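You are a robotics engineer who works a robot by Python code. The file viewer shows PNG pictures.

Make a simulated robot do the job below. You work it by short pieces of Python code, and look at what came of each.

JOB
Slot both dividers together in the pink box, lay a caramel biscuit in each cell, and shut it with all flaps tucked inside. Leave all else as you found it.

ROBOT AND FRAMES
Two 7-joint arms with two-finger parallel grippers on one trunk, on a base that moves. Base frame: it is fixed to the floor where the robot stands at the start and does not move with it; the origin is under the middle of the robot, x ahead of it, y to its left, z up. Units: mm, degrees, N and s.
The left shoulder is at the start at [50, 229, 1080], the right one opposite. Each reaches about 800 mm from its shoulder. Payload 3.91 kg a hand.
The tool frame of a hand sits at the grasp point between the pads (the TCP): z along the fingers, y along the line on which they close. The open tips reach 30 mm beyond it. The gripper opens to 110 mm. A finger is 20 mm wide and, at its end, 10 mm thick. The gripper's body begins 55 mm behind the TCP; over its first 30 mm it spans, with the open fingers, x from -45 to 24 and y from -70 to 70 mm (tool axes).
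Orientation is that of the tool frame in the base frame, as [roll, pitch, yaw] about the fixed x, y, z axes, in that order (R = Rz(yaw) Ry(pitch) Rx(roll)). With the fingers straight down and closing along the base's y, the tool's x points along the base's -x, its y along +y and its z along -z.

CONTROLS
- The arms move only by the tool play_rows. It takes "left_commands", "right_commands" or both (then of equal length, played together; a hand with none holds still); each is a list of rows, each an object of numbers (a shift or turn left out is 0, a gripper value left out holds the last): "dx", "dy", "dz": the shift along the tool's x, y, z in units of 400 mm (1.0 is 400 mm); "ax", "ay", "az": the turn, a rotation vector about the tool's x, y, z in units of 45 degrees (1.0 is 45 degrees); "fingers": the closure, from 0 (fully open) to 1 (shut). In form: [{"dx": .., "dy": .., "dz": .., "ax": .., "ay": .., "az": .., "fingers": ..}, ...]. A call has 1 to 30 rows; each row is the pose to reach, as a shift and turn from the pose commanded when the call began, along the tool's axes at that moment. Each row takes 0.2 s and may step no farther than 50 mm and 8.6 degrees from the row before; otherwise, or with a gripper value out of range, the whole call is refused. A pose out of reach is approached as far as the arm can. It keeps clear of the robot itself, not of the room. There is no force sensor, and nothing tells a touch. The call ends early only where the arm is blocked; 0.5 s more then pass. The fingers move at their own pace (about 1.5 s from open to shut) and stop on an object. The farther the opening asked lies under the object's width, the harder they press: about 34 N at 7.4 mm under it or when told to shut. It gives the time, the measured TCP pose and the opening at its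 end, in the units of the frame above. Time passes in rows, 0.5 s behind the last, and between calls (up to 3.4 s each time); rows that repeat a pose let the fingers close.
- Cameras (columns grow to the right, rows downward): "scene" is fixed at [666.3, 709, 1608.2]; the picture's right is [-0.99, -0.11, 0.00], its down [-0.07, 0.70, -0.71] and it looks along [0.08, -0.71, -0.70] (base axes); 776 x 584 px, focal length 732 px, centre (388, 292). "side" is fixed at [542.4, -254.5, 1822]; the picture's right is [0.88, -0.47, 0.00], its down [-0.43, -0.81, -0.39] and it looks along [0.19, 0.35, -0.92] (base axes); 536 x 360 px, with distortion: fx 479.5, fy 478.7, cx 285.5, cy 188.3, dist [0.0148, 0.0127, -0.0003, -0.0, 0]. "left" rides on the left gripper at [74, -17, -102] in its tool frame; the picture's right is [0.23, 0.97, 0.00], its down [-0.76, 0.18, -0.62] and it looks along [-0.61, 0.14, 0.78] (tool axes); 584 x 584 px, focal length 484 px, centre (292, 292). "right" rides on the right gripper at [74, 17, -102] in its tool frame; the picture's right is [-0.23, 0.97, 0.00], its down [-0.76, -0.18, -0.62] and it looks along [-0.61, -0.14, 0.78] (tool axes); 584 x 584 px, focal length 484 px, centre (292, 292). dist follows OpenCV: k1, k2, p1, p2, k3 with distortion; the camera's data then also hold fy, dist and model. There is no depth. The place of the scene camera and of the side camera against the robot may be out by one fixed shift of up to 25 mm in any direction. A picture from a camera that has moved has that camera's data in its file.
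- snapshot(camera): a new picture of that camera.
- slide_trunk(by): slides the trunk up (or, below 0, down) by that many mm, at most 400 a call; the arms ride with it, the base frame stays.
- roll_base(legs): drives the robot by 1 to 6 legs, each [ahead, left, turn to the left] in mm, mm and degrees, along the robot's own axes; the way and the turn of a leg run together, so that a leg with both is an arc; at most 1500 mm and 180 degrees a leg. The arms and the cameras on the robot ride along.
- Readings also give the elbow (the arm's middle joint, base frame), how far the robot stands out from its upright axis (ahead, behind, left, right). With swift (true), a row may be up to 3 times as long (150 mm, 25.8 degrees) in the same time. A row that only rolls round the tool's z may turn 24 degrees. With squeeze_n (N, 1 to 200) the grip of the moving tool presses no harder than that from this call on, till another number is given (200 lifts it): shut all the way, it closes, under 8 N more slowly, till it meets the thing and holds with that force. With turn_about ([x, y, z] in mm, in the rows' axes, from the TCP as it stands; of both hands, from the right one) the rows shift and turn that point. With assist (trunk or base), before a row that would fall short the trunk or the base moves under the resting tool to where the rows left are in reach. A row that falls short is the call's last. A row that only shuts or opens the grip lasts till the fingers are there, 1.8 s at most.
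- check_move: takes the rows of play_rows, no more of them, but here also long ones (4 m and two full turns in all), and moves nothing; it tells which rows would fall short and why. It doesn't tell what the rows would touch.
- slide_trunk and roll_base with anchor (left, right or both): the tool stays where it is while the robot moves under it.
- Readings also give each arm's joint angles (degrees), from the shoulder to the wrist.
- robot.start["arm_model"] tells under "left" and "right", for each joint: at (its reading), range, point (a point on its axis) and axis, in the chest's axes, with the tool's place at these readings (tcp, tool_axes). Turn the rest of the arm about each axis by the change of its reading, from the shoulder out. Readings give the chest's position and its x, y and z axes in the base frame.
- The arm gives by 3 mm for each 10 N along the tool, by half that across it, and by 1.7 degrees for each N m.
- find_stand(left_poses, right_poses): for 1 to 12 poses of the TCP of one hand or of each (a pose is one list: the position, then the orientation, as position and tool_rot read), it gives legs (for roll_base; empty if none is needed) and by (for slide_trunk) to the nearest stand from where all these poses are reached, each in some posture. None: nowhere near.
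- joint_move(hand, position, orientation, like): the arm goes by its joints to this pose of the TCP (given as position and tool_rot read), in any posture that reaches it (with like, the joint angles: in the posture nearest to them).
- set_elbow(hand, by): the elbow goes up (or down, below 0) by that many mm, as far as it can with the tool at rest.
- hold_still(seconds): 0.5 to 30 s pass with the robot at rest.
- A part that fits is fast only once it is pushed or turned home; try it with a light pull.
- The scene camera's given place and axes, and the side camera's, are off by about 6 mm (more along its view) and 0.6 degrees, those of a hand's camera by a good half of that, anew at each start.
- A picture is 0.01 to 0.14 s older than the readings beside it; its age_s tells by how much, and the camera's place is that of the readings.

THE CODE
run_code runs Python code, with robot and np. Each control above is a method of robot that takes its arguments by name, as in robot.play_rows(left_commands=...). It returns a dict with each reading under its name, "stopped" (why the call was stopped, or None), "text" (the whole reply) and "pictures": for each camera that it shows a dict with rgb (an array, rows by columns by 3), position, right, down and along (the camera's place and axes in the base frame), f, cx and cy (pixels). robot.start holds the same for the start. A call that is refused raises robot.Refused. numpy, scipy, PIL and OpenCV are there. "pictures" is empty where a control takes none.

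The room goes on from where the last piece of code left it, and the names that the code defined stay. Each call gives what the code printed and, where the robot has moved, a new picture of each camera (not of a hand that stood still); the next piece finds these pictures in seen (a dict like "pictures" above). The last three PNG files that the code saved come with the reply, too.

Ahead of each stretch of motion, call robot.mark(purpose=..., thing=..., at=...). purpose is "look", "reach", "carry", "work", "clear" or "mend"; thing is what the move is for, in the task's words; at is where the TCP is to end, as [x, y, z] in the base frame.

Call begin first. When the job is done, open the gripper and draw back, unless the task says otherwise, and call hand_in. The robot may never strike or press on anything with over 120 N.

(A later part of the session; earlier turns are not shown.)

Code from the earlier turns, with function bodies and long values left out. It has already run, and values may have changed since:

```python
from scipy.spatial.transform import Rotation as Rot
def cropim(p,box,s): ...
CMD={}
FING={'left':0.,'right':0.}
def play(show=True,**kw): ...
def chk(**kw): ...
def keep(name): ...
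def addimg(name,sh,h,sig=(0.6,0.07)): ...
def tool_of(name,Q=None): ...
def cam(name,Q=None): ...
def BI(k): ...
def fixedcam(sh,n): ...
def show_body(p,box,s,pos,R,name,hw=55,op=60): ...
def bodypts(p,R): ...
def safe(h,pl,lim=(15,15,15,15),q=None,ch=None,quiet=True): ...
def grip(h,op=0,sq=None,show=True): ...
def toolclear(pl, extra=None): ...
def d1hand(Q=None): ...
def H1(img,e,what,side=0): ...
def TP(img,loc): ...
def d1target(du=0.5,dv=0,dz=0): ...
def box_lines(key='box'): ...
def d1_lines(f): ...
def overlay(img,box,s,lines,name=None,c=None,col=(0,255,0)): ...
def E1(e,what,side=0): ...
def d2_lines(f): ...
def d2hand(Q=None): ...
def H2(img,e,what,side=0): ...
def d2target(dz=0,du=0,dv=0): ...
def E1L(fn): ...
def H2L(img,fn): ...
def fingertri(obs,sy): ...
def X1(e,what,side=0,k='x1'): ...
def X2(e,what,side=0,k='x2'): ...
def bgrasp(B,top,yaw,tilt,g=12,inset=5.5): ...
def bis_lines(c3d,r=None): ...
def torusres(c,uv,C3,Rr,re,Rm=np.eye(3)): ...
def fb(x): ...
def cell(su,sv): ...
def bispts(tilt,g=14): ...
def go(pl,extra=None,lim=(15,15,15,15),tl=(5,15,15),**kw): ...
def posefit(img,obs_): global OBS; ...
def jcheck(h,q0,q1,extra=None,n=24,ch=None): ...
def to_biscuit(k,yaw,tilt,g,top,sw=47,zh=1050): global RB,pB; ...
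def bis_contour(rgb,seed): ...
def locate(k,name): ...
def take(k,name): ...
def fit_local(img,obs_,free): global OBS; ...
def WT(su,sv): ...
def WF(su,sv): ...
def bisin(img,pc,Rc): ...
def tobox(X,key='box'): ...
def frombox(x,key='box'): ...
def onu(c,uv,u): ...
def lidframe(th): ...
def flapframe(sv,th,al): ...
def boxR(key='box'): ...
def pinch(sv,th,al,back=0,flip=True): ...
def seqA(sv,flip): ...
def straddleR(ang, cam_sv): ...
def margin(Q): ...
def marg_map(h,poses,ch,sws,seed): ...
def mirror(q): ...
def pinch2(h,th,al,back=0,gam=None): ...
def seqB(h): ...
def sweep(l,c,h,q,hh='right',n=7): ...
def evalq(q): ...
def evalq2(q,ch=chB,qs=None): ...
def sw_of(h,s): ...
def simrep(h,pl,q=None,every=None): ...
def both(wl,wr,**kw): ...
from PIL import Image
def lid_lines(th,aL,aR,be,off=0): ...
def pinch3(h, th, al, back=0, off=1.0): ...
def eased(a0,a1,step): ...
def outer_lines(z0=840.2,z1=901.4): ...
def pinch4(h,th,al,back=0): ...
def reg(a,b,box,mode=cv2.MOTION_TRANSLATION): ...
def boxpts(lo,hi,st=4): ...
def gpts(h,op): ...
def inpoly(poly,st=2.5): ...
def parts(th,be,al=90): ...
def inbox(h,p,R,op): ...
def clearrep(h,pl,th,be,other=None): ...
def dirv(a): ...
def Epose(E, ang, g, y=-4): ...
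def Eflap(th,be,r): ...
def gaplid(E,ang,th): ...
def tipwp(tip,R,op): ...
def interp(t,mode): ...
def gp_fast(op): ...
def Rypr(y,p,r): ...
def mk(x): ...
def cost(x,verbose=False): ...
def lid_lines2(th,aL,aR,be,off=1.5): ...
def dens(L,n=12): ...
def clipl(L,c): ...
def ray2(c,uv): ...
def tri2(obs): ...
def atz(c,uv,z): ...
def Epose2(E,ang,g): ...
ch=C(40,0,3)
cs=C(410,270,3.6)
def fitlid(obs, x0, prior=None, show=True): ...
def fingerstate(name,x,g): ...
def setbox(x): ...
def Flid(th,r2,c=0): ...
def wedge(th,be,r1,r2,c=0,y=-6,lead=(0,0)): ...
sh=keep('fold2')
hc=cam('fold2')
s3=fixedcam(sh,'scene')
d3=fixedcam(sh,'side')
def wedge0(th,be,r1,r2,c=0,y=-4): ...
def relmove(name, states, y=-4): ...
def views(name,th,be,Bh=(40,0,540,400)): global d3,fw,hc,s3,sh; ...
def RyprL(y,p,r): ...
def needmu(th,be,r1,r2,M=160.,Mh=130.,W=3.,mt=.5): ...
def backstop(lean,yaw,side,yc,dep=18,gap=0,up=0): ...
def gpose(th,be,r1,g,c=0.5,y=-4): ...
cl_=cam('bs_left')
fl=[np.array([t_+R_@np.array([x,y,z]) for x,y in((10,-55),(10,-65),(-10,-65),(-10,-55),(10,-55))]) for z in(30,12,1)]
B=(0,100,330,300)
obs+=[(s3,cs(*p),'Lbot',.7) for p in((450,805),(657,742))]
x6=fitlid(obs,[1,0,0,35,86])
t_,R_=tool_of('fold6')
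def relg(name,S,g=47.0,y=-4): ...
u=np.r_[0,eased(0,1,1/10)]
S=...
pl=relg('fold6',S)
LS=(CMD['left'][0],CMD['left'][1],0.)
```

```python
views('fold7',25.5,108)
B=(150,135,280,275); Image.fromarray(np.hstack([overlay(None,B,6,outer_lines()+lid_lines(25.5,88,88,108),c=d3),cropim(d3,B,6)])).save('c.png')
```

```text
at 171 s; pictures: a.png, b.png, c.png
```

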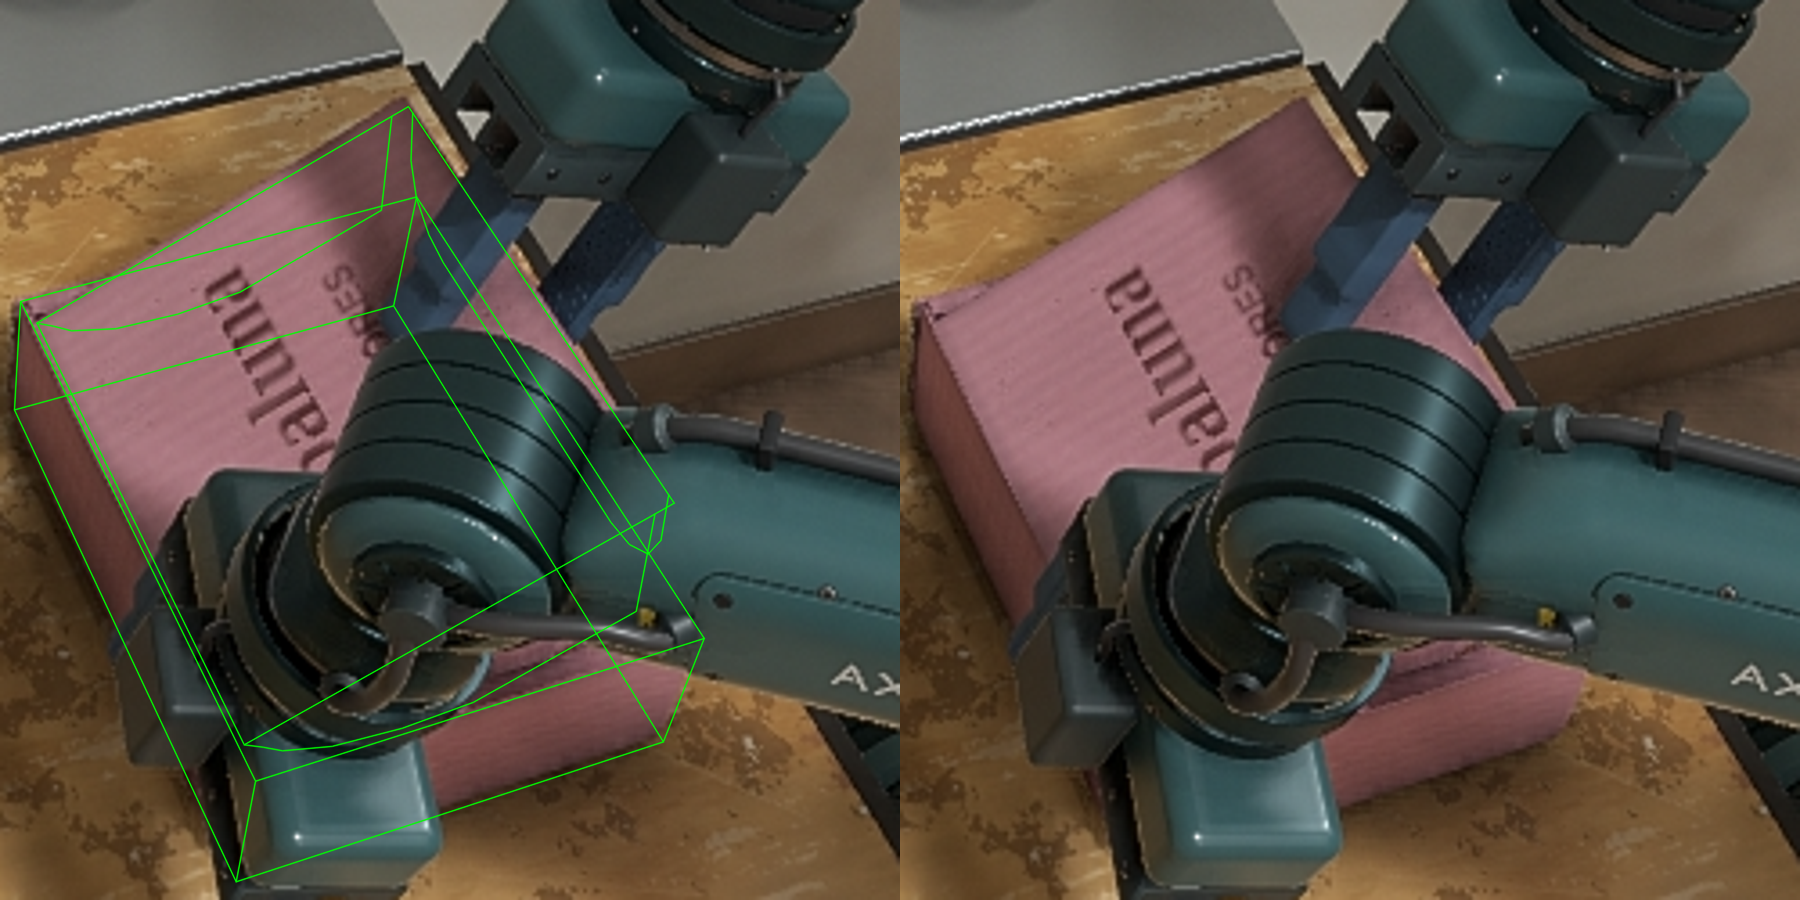

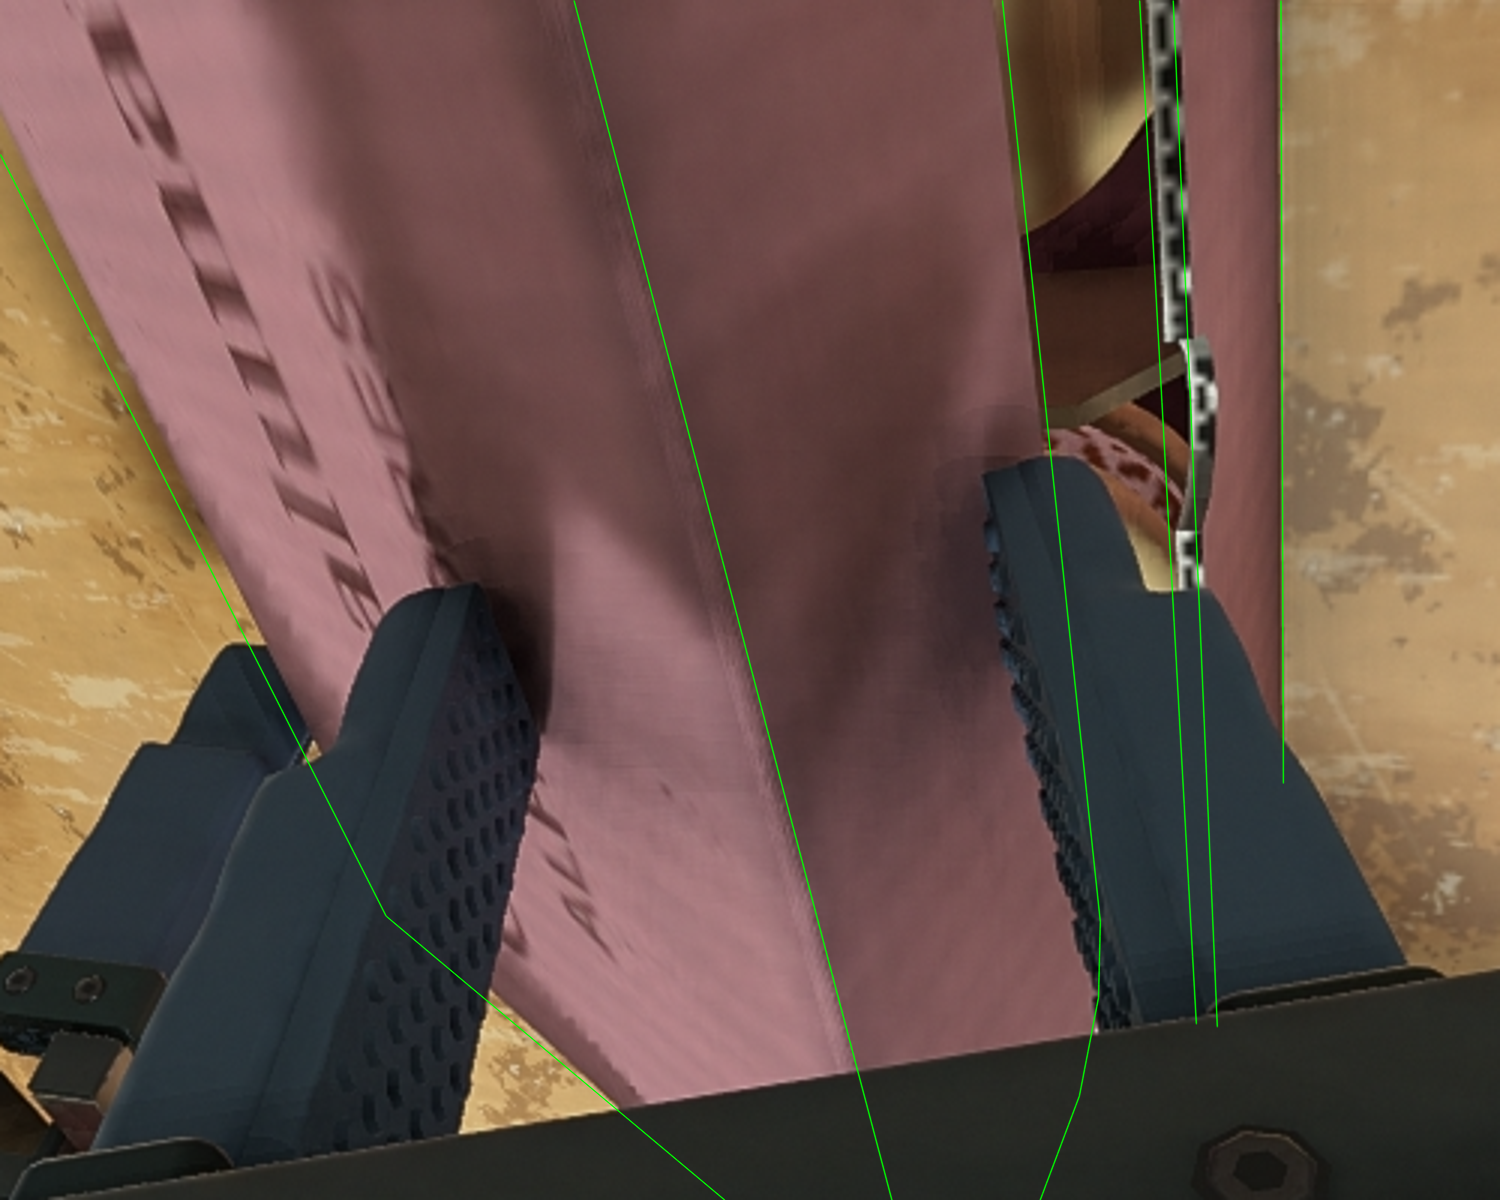

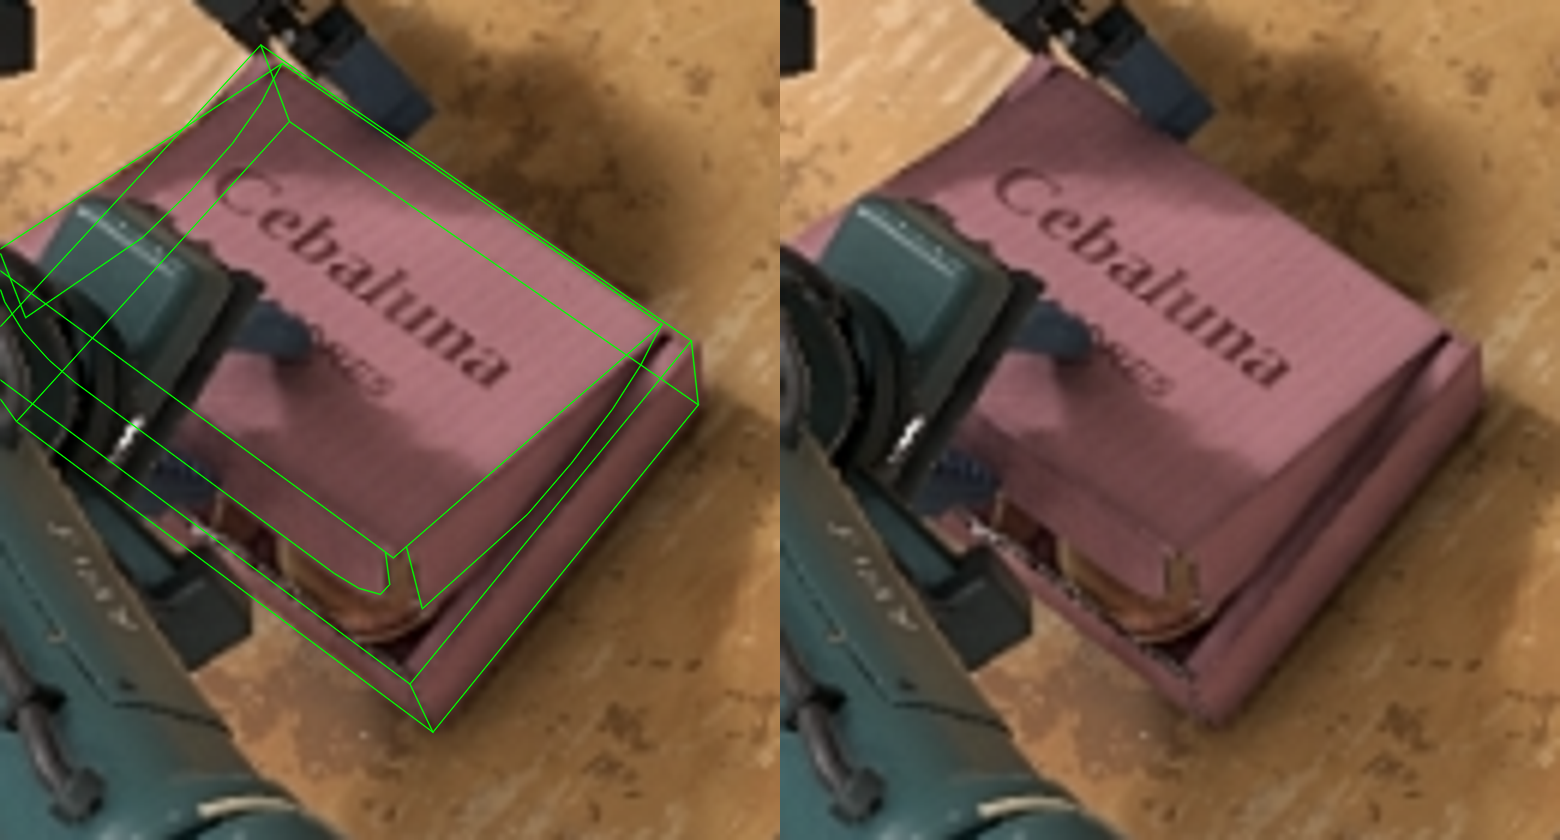

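```python
obs=[(hc,ch(*p),'crease',1) for p in((552,10),(655,400),(745,740),(838,1065))]+[(hc,ch(*p),'tip',1) for p in((995,10),(1020,240),(1043,440))]
obs+=[(hc,ch(*p),'win',1) for p in((1148,10),(1163,320),(1178,560))]+[(hc,ch(*p),'wout',1) for p in((1180,10),(1193,320),(1203,560))]+[(hc,ch(*p),'fbot',.7) for p in((1280,10),(1283,700))]
obs+=[(s3,cs(*p),'crease',.7) for p in((412,108),(520,258),(610,403))]
obs+=[(s3,cs(*p),'Lbot',.7) for p in((450,804),(657,741))]
x7=fitlid(obs,[0,0,0,26,108]); fingerstate('fold7',x7,47.4); setbox(x7)
print('tip outer',Eflap(x7[3],x7[4],52))
t_,R_=tool_of('fold7'); print('true-cmd',boxR().T@(t_-CMD['right'][0]),'ang',np.degrees(np.arctan2(*(boxR().T@R_[:,2])[[2,0]]))%360)
```

```text
dx,dy,dyaw,th,be [ -0.5  -0.4  -0.1  27.  107.7] res [ 0.2 -0.  -0.3  0.1 -0.1 -0.   0.1  0.1  0.1  0.4  0.   0.1  0.2 -0.2  0.  -0.9  0.5 -0.8 -0.4  0.4]
tip edge [-20.4   5.7 951.9] | above lid -1.0 behind crease 39.7 | off flap -39.5 r 11.5
tip edge [-20.3 -12.3 951.9] | above lid -0.9 behind crease 39.7 | off flap -39.5 r 11.5
tip edge [-63.6   5.6 932.5] | above lid -37.9 behind crease 9.9 | off flap 0.1 r 37.6
tip edge [-63.6 -12.4 932.5] | above lid -37.8 behind crease 9.9 | off flap 0.0 r 37.6
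box [125.37 230.08   2.39]
tip outer [-65.86   0.   918.32]
true-cmd [-1.09  0.87  2.58] ang 294.1076877045216
at 171 s; pictures: none, as the robot has not moved
```

```python
from scipy.optimize import brentq
def EFpose(E,th,g,c,y=-3.4):
    E=np.array([E[0],0,E[-1]],float); r2=brentq(lambda r: np.linalg.norm(Flid(th,r,c)-E)-g,20,90); v=Flid(th,r2,c)-E
    ang=np.degrees(np.arctan2(v[2],v[0]))+270; return Epose(E,ang,g,y)+(ang,r2)
KT=np.array([x7[3],22,18,16,14,11,6,0,-3.]); KE=np.array([Eflap(x7[3],x7[4],37.6)[[0,2]],Eflap(22,107,37.3)[[0,2]],Eflap(18,106,36.5)[[0,2]],[-68.7,909.9],[-70.5,909.6],[-74.5,909.2],[-78,908],[-80,905],[-80.5,901]]); print(KE.round(1))
def Eof(th): return [np.interp(-th,-KT,KE[:,k]) for k in(0,1)]
def relE(name,ths,g=47.4,c=-0.9):
    out=[]; pc,Rc=CMD['right']
    for i,th in enumerate(ths):
        p,R,a_,r2=EFpose(Eof(th),th,g,c)
        if i==0:
            pa,Ra=p,R; t_,R_=tool_of(name); print('model-now minus measured',boxR().T@(pa-t_),np.degrees(Rot.from_matrix(R@R_.T).as_rotvec())@boxR())
        else: out.append((pc+(p-pa),R@Ra.T@Rc,FING['right'])); print(np.round([th,a_,r2],1),(boxR().T@(p-pa)).round(1))
    return out
ths=np.r_[x7[3],eased(x7[3],14,2.0)]; pl=relE('fold7',ths)
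clearrep('right',[(p+t_-CMD['right'][0],R,f) for p,R,f in pl[-5:]],ths[-5:],104,LS); simrep('right',pl)
robot.mark(purpose='work',thing='front flap and lid of the pink box',at=[float(x) for x in pl[-1][0]])
r=play(right=pl)
```

```text
[[-63.5 932.5]
 [-66.  920.7]
 [-67.6 911.7]
 [-68.7 909.9]
 [-70.5 909.6]
 [-74.5 909.2]
 [-78.  908. ]
 [-80.  905. ]
 [-80.5 901. ]]
model-now minus measured [ 0.07 -0.01  0.03] [ 0.03 -0.01 -0.14]
[ 26.3 294.7  39.8] [-0.7  0.  -1.4]
[ 25.  295.9  39.8] [-2.2  0.  -4.4]
[ 23.2 297.6  39.6] [-4.2  0.  -8.5]
[ 21.4 299.2  39.5] [ -6.   -0.  -12.5]
[ 19.6 300.5  39.5] [ -7.6   0.  -16.5]
[ 17.8 301.3  39.5] [ -8.8   0.  -20.2]
[ 16.  298.5  40.7] [ -8.   0. -22.]
[ 14.6 295.2  41.4] [ -7.1   0.  -22.7]
[ 14.  293.8  41.6] [ -6.7  -0.  -23. ]
0 [-47.  -3. 927.] op  47 lid  -0.6 sL  74.0 sR  72.4 front  -1.1 wall  10.4 other  83.3 table   70
1 [-47.  -3. 924.] op  47 lid  -0.6 sL  74.3 sR  72.4 front  -1.1 wall   6.6 other  85.1 table   66
2 [-48.  -3. 921.] op  47 lid  -1.1 sL  75.1 sR  72.4 front  -0.3 wall   5.3 other  84.2 table   65
3 [-49.  -3. 920.] op  47 lid  -0.5 sL  76.5 sR  72.4 front   0.9 wall   5.9 other  82.0 table   66
4 [-49.  -3. 919.] op  47 lid  -0.3 sL  77.1 sR  72.4 front   1.1 wall   6.2 other  81.0 table   66
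right err 0.0 margin [ 60.  48.  29.  30.  87.  50. 166.] q end [ 108.   25. -116.  108.   75.  -64.   -5.] sw 24 elb [ -92.  -48. 1228.] clear [210. 150. 390. 218.]
t 173.5 stopped None
left T [218.22 337.43 909.4 ] rot [-171.9, 12.8, -166.6] op 109.8 q [87.7, 7.9, -98.2, 48.2, 94.5, -66.9, 30.0] elb [ -58.  550. 1130.]
right T [ 64.49 223.09 945.2 ] rot [-155.9, -0.1, -64.7] op 47.3 q [107.8, 25.4, -115.8, 109.0, 74.3, -64.3, -4.3] elb [ -90.  -50. 1230.]
base T [-418.57  299.42] -0.1 chest [-417.88  297.72 1147.5 ] out [671.0, 295.0, 319.0, 412.0]
right meas-cmd [-1.24 -0.23  1.2 ] [ 0.06 -0.33  0.08]
at 174 s; pictures: scene, right, side
```

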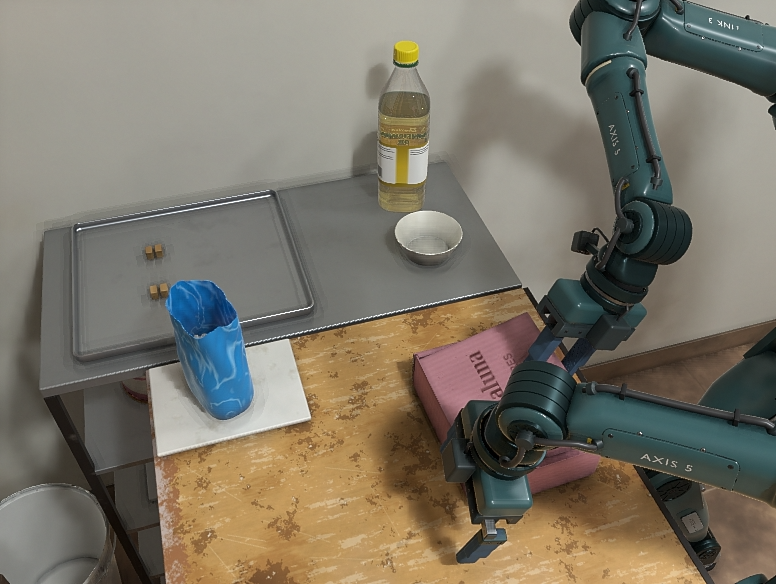

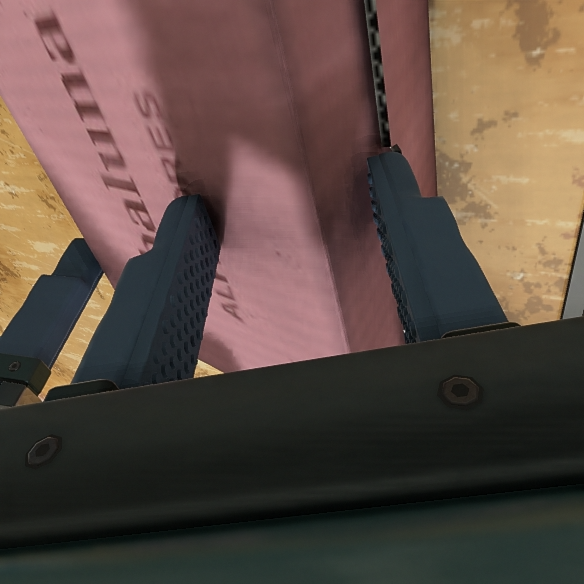

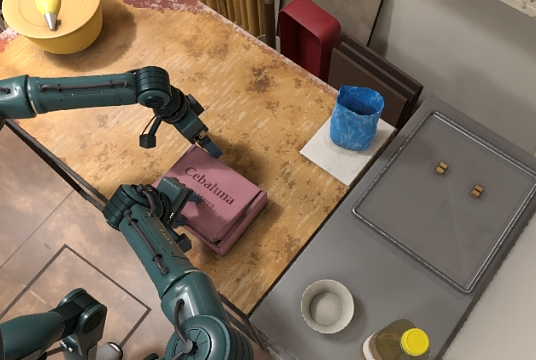

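```python
views('fold8',14,100)
B=(150,135,280,275); Image.fromarray(np.hstack([overlay(None,B,6,outer_lines()+lid_lines(14,88,88,100),c=d3),cropim(d3,B,6)])).save('c.png')
```

```text
at 174 s; pictures: a.png, b.png, c.png
```

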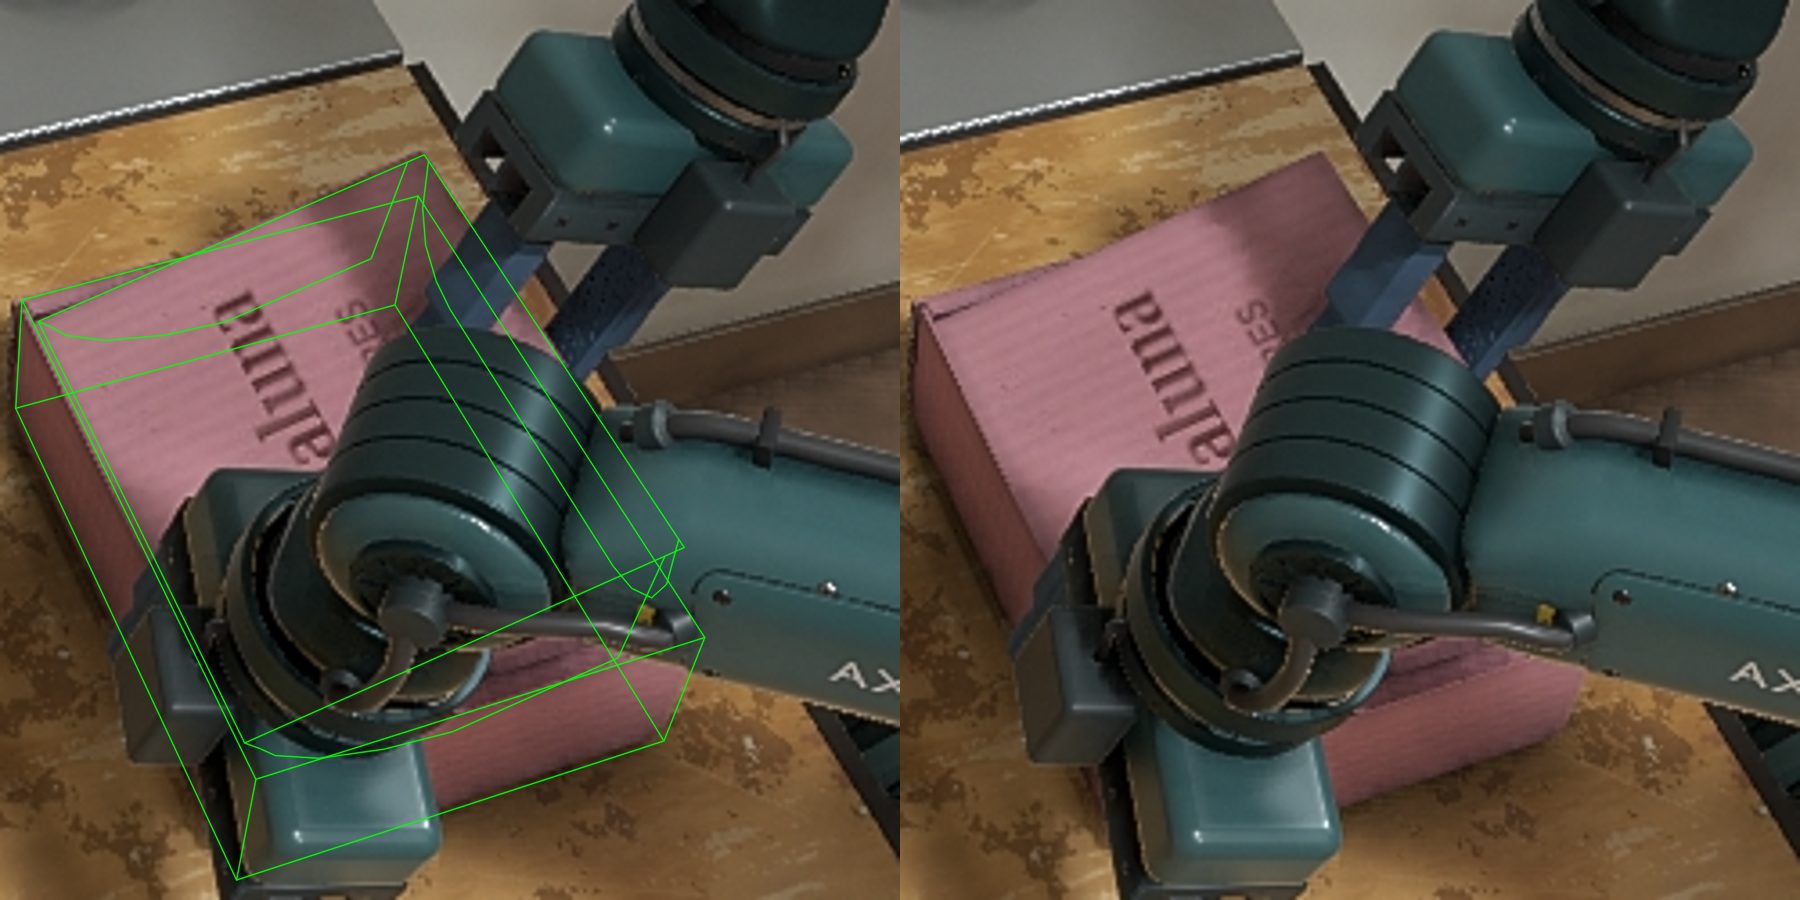

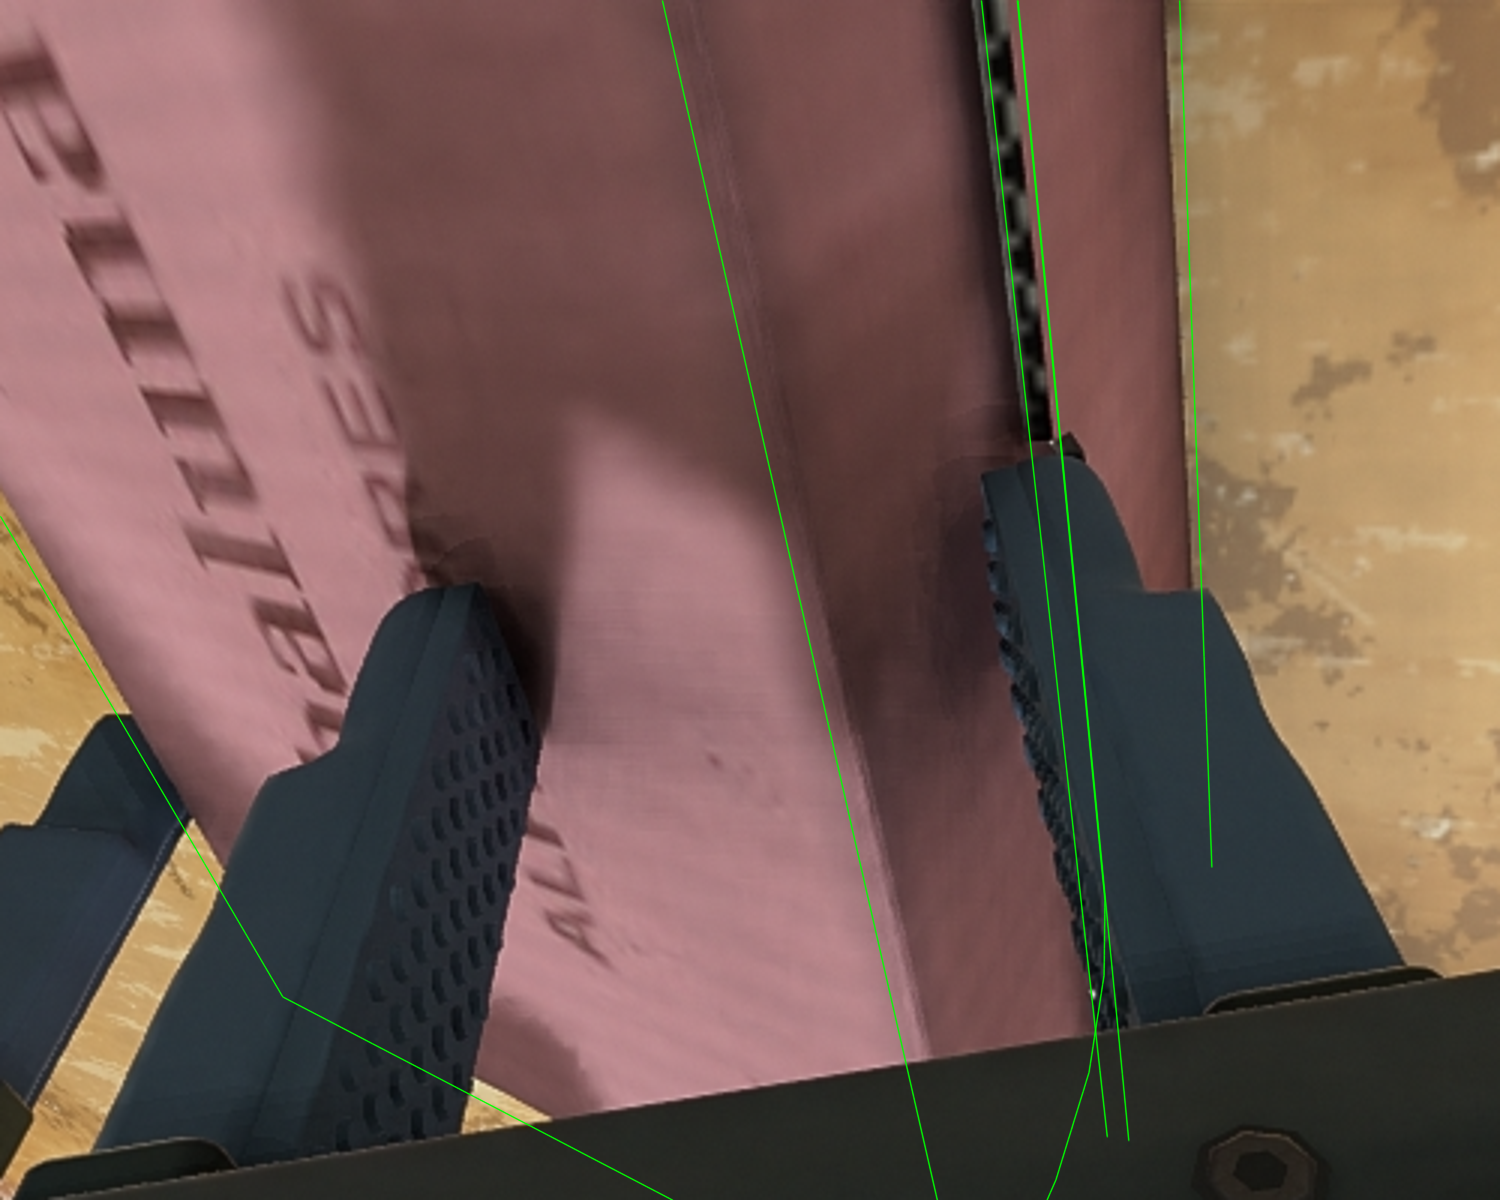

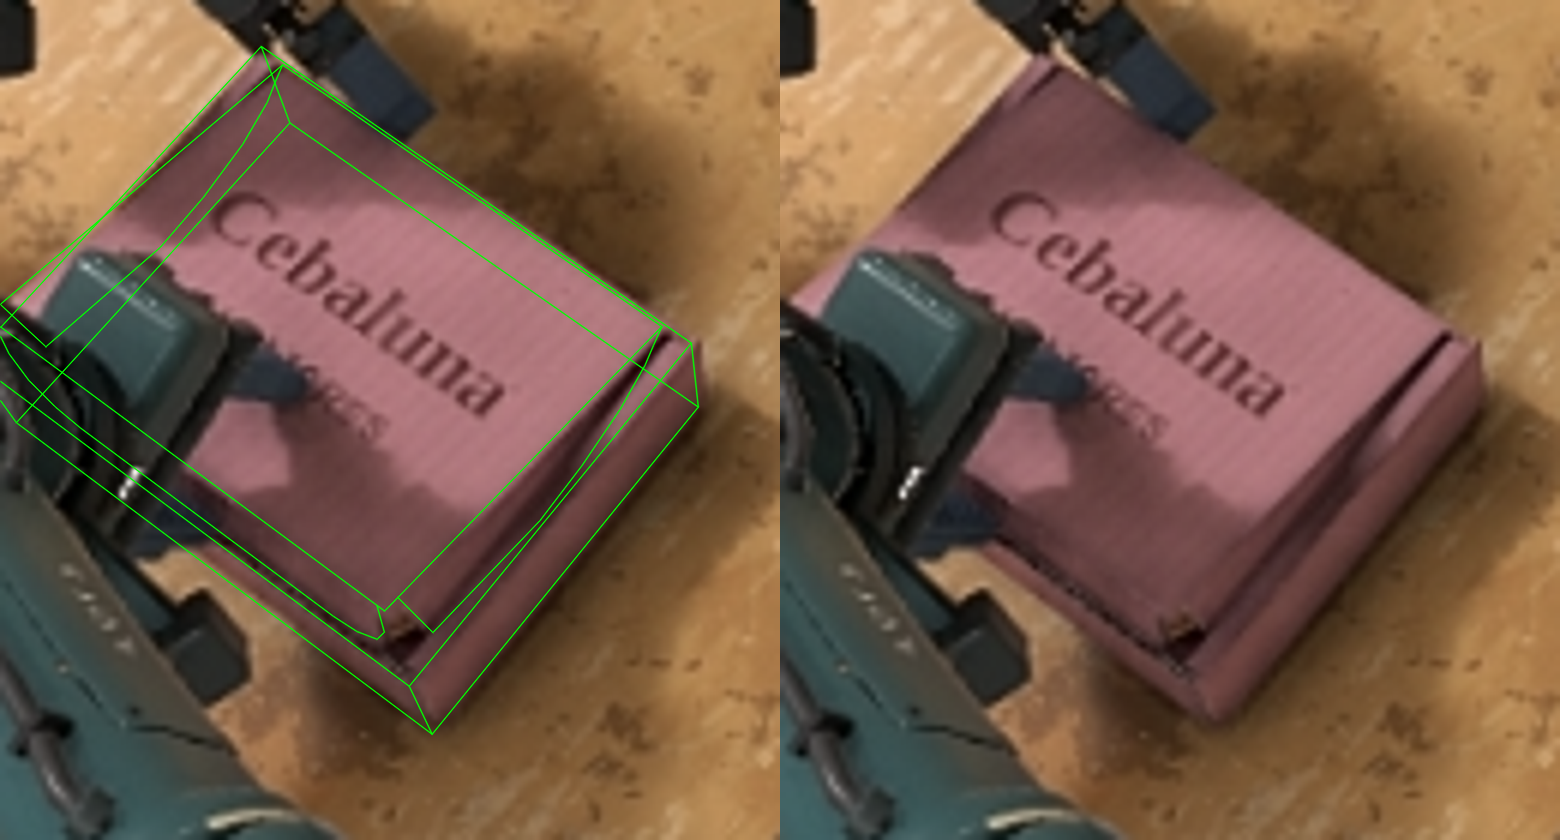

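```python
obs=[(hc,ch(*p),'crease',1) for p in((688,10),(778,400),(852,740),(921,1050))]
obs+=[(hc,ch(*p),'win',1) for p in((973,10),(1000,230),(1024,430))]+[(hc,ch(*p),'wout',1) for p in((1008,10),(1032,230),(1052,430))]+[(hc,ch(*p),'fbot',.7) for p in((1164,10),(1192,570))]
obs+=[(s3,cs(*p),'crease',.7) for p in((430,163),(465,218),(552,345))]
obs+=[(s3,cs(*p),'Lbot',.7) for p in((450,804),(657,741))]
x8=fitlid(obs,[0,0,0,14,100]); fingerstate('fold8',x8,47.3)
t_,R_=tool_of('fold8'); print('true-cmd',boxR().T@(t_-CMD['right'][0]))
ths=np.r_[14,eased(14,-1,2.2)]; pl=relE('fold8',ths)
clearrep('right',[(p+t_-CMD['right'][0],R,f) for p,R,f in pl],ths[1:],np.interp(ths[1:],[0,14],[90,98]),LS); simrep('right',pl)
```

```text
dx,dy,dyaw,th,be [ 0.7  0.   0.1 13.3 88.3] res [-0.2  0.1  0.   0.1  0.   0.2  0.3 -0.1  0.   0.  -0.4 -0.1  0.  -0.3  0.2 -0.5  0.5]
tip edge [-28.9   4.7 928.7] | above lid -0.0 behind crease 39.9 | off flap -41.3 r -2.7
tip edge [-28.8 -13.3 928.7] | above lid 0.0 behind crease 39.9 | off flap -41.4 r -2.7
tip edge [-72.1   4.5 909.4] | above lid -28.7 behind crease 2.3 | off flap -4.6 r 27.1
tip edge [-72.  -13.5 909.5] | above lid -28.7 behind crease 2.3 | off flap -4.6 r 27.1
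true-cmd [-2.11 -0.18  2.48]
model-now minus measured [1.09 1.04 0.13] [ 0.04  0.26 -0.25]
[ 13.3 292.2  41.4] [ 0.   0.  -0.4]
[ 11.7 289.   40.9] [-0.   0.  -1.2]
[  9.6 284.7  40.8] [ 0.7  0.  -2.7]
[  7.5 280.6  40.7] [ 1.7  0.  -4.4]
[  5.5 276.7  40.3] [ 2.7  0.  -6.3]
[  3.4 273.3  40.2] [ 4.   0.  -8.6]
[  1.3 269.9  39.8] [  5.1   0.  -11. ]
[ -0.3 267.5  39.3] [  5.8  -0.  -13. ]
[ -1.  267.   39.2] [  6.    0.  -14.2]
0 [-51.  -4. 918.] op  47 lid  -1.3 sL  79.0 sR  71.3 front   0.3 wall   7.0 other  81.6 table   66
1 [-52.  -4. 917.] op  47 lid  -1.0 sL  80.1 sR  71.3 front   1.8 wall   7.9 other  79.6 table   66
2 [-54.  -4. 915.] op  47 lid  -0.8 sL  80.1 sR  71.3 front   3.4 wall   8.4 other  75.0 table   66
3 [-55.  -4. 913.] op  47 lid  -0.7 sL  80.1 sR  71.3 front   4.7 wall   8.3 other  70.6 table   66
4 [-56.  -4. 910.] op  47 lid  -0.4 sL  80.1 sR  71.3 front   5.8 wall   7.9 other  66.6 table   66
5 [-56.  -4. 908.] op  47 lid  -0.2 sL  80.1 sR  71.3 front   6.2 wall   7.1 other  63.0 table   66
6 [-57.  -4. 905.] op  47 lid  -0.6 sL  80.1 sR  71.3 front   6.8 wall   6.4 other  59.4 table   65
7 [-57.  -4. 903.] op  47 lid  -1.2 sL  80.1 sR  71.3 front   7.6 wall   5.8 other  56.6 table   62
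8 [-58.  -4. 902.] op  47 lid  -1.3 sL  80.1 sR  71.3 front   8.1 wall   5.2 other  55.9 table   61
right err 0.0 margin [ 63.  43.  31.  37.  60.  39. 140.] q end [ 101.   20. -110.   85.  104.  -76.  -32.] sw 19 elb [ -75.  -21. 1196.] clear [206.  60. 308. 220.]
at 174 s; pictures: none, as the robot has not moved
```

```python
KE[6]=[-78.3,907]; KE[7]=[-80.3,902.3]; KE[8]=[-80.6,896.5]
pl=relE('fold8',ths); chk(right=pl)
robot.mark(purpose='work',thing='lid of the pink box',at=[float(x) for x in pl[-1][0]])
r=play(right=pl)
```

```text
model-now minus measured [1.09 1.04 0.13] [ 0.04  0.26 -0.25]
[ 13.3 292.2  41.4] [ 0.   0.  -0.4]
[ 11.7 289.   40.9] [-0.   0.  -1.2]
[  9.6 285.1  40.6] [ 0.4  0.  -2.9]
[  7.5 281.5  40.3] [ 1.  -0.  -4.8]
[  5.5 278.2  39.9] [ 1.6  0.  -7. ]
[  3.4 275.4  39.8] [ 2.5  0.  -9.6]
[  1.3 272.7  39.4] [  3.3   0.  -12.2]
[ -0.3 271.   39.1] [  3.8   0.  -14.4]
[ -1. 271.  39.] [  3.7   0.  -15.8]
every row is in reach
t 175.7 stopped None
left T [218.75 336.88 909.5 ] rot [-171.9, 12.8, -166.9] op 109.8 q [87.5, 7.9, -98.2, 48.2, 94.5, -66.8, 29.7] elb [ -58.  550. 1130.]
right T [ 70.56 224.13 929.8 ] rot [-178.5, 0.1, -64.8] op 47.0 q [101.6, 21.5, -111.1, 89.5, 100.1, -72.8, -28.0] elb [ -77.  -28. 1199.]
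base T [-418.48  299.39] -0.1 chest [-417.54  298.02 1147.8 ] out [671.0, 295.0, 319.0, 394.0]
right meas-cmd [1.17 0.65 1.62] [ 0.26 -0.41 -0.01]
at 176 s; pictures: scene, right, side
```

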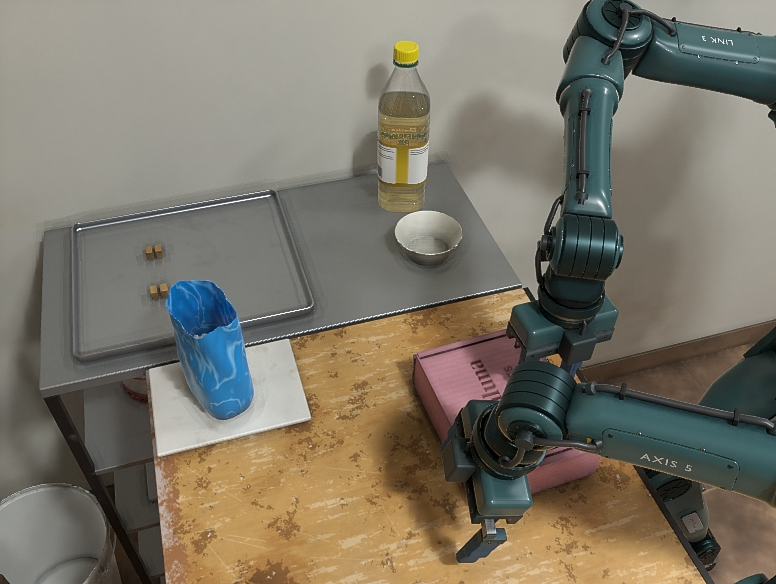

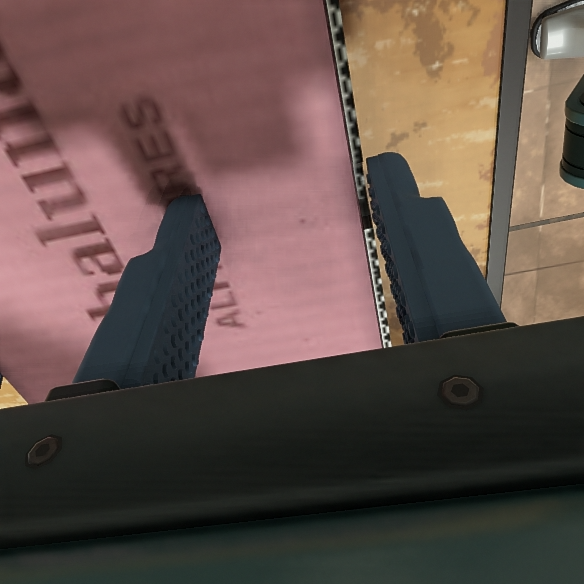

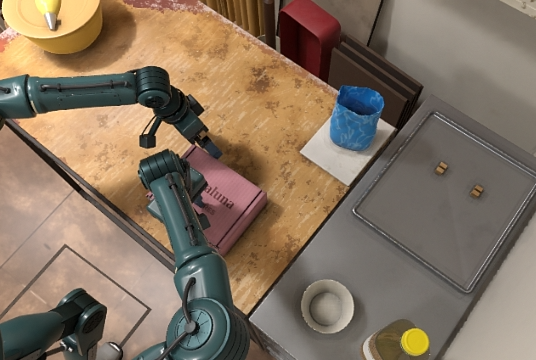

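```python
seen=dict(seen); seen['left']=robot.snapshot(camera='left')['pictures']['left']
sh=keep('shut1'); addimg('shut1',sh,'right'); addimg('shut1L',sh,'left'); hc=cam('shut1'); cl_=cam('shut1L'); s3=fixedcam(sh,'scene'); d3=fixedcam(sh,'side')
t_,R_=tool_of('shut1'); print('rear tip',tobox(t_+R_@np.array([0,23.5,30])),tobox(t_+R_@np.array([0,-23.5,30])))
B=(0,0,400,260); Image.fromarray(np.vstack([overlay('shut1L',B,3,clipl(outer_lines()+lid_lines2(0,88,88,90)[:1],cl_)),cropim(cl_,B,3)])).save('a.png')
B=(150,135,280,275); Image.fromarray(np.hstack([cropim(d3,B,6),cropim(s3,(405,320,535,460),6)])).save('b.png')
```

```text
rear tip [-78.3   -3.89 898.84] [-31.32  -3.77 900.01]
at 176 s; pictures: a.png, b.png
```

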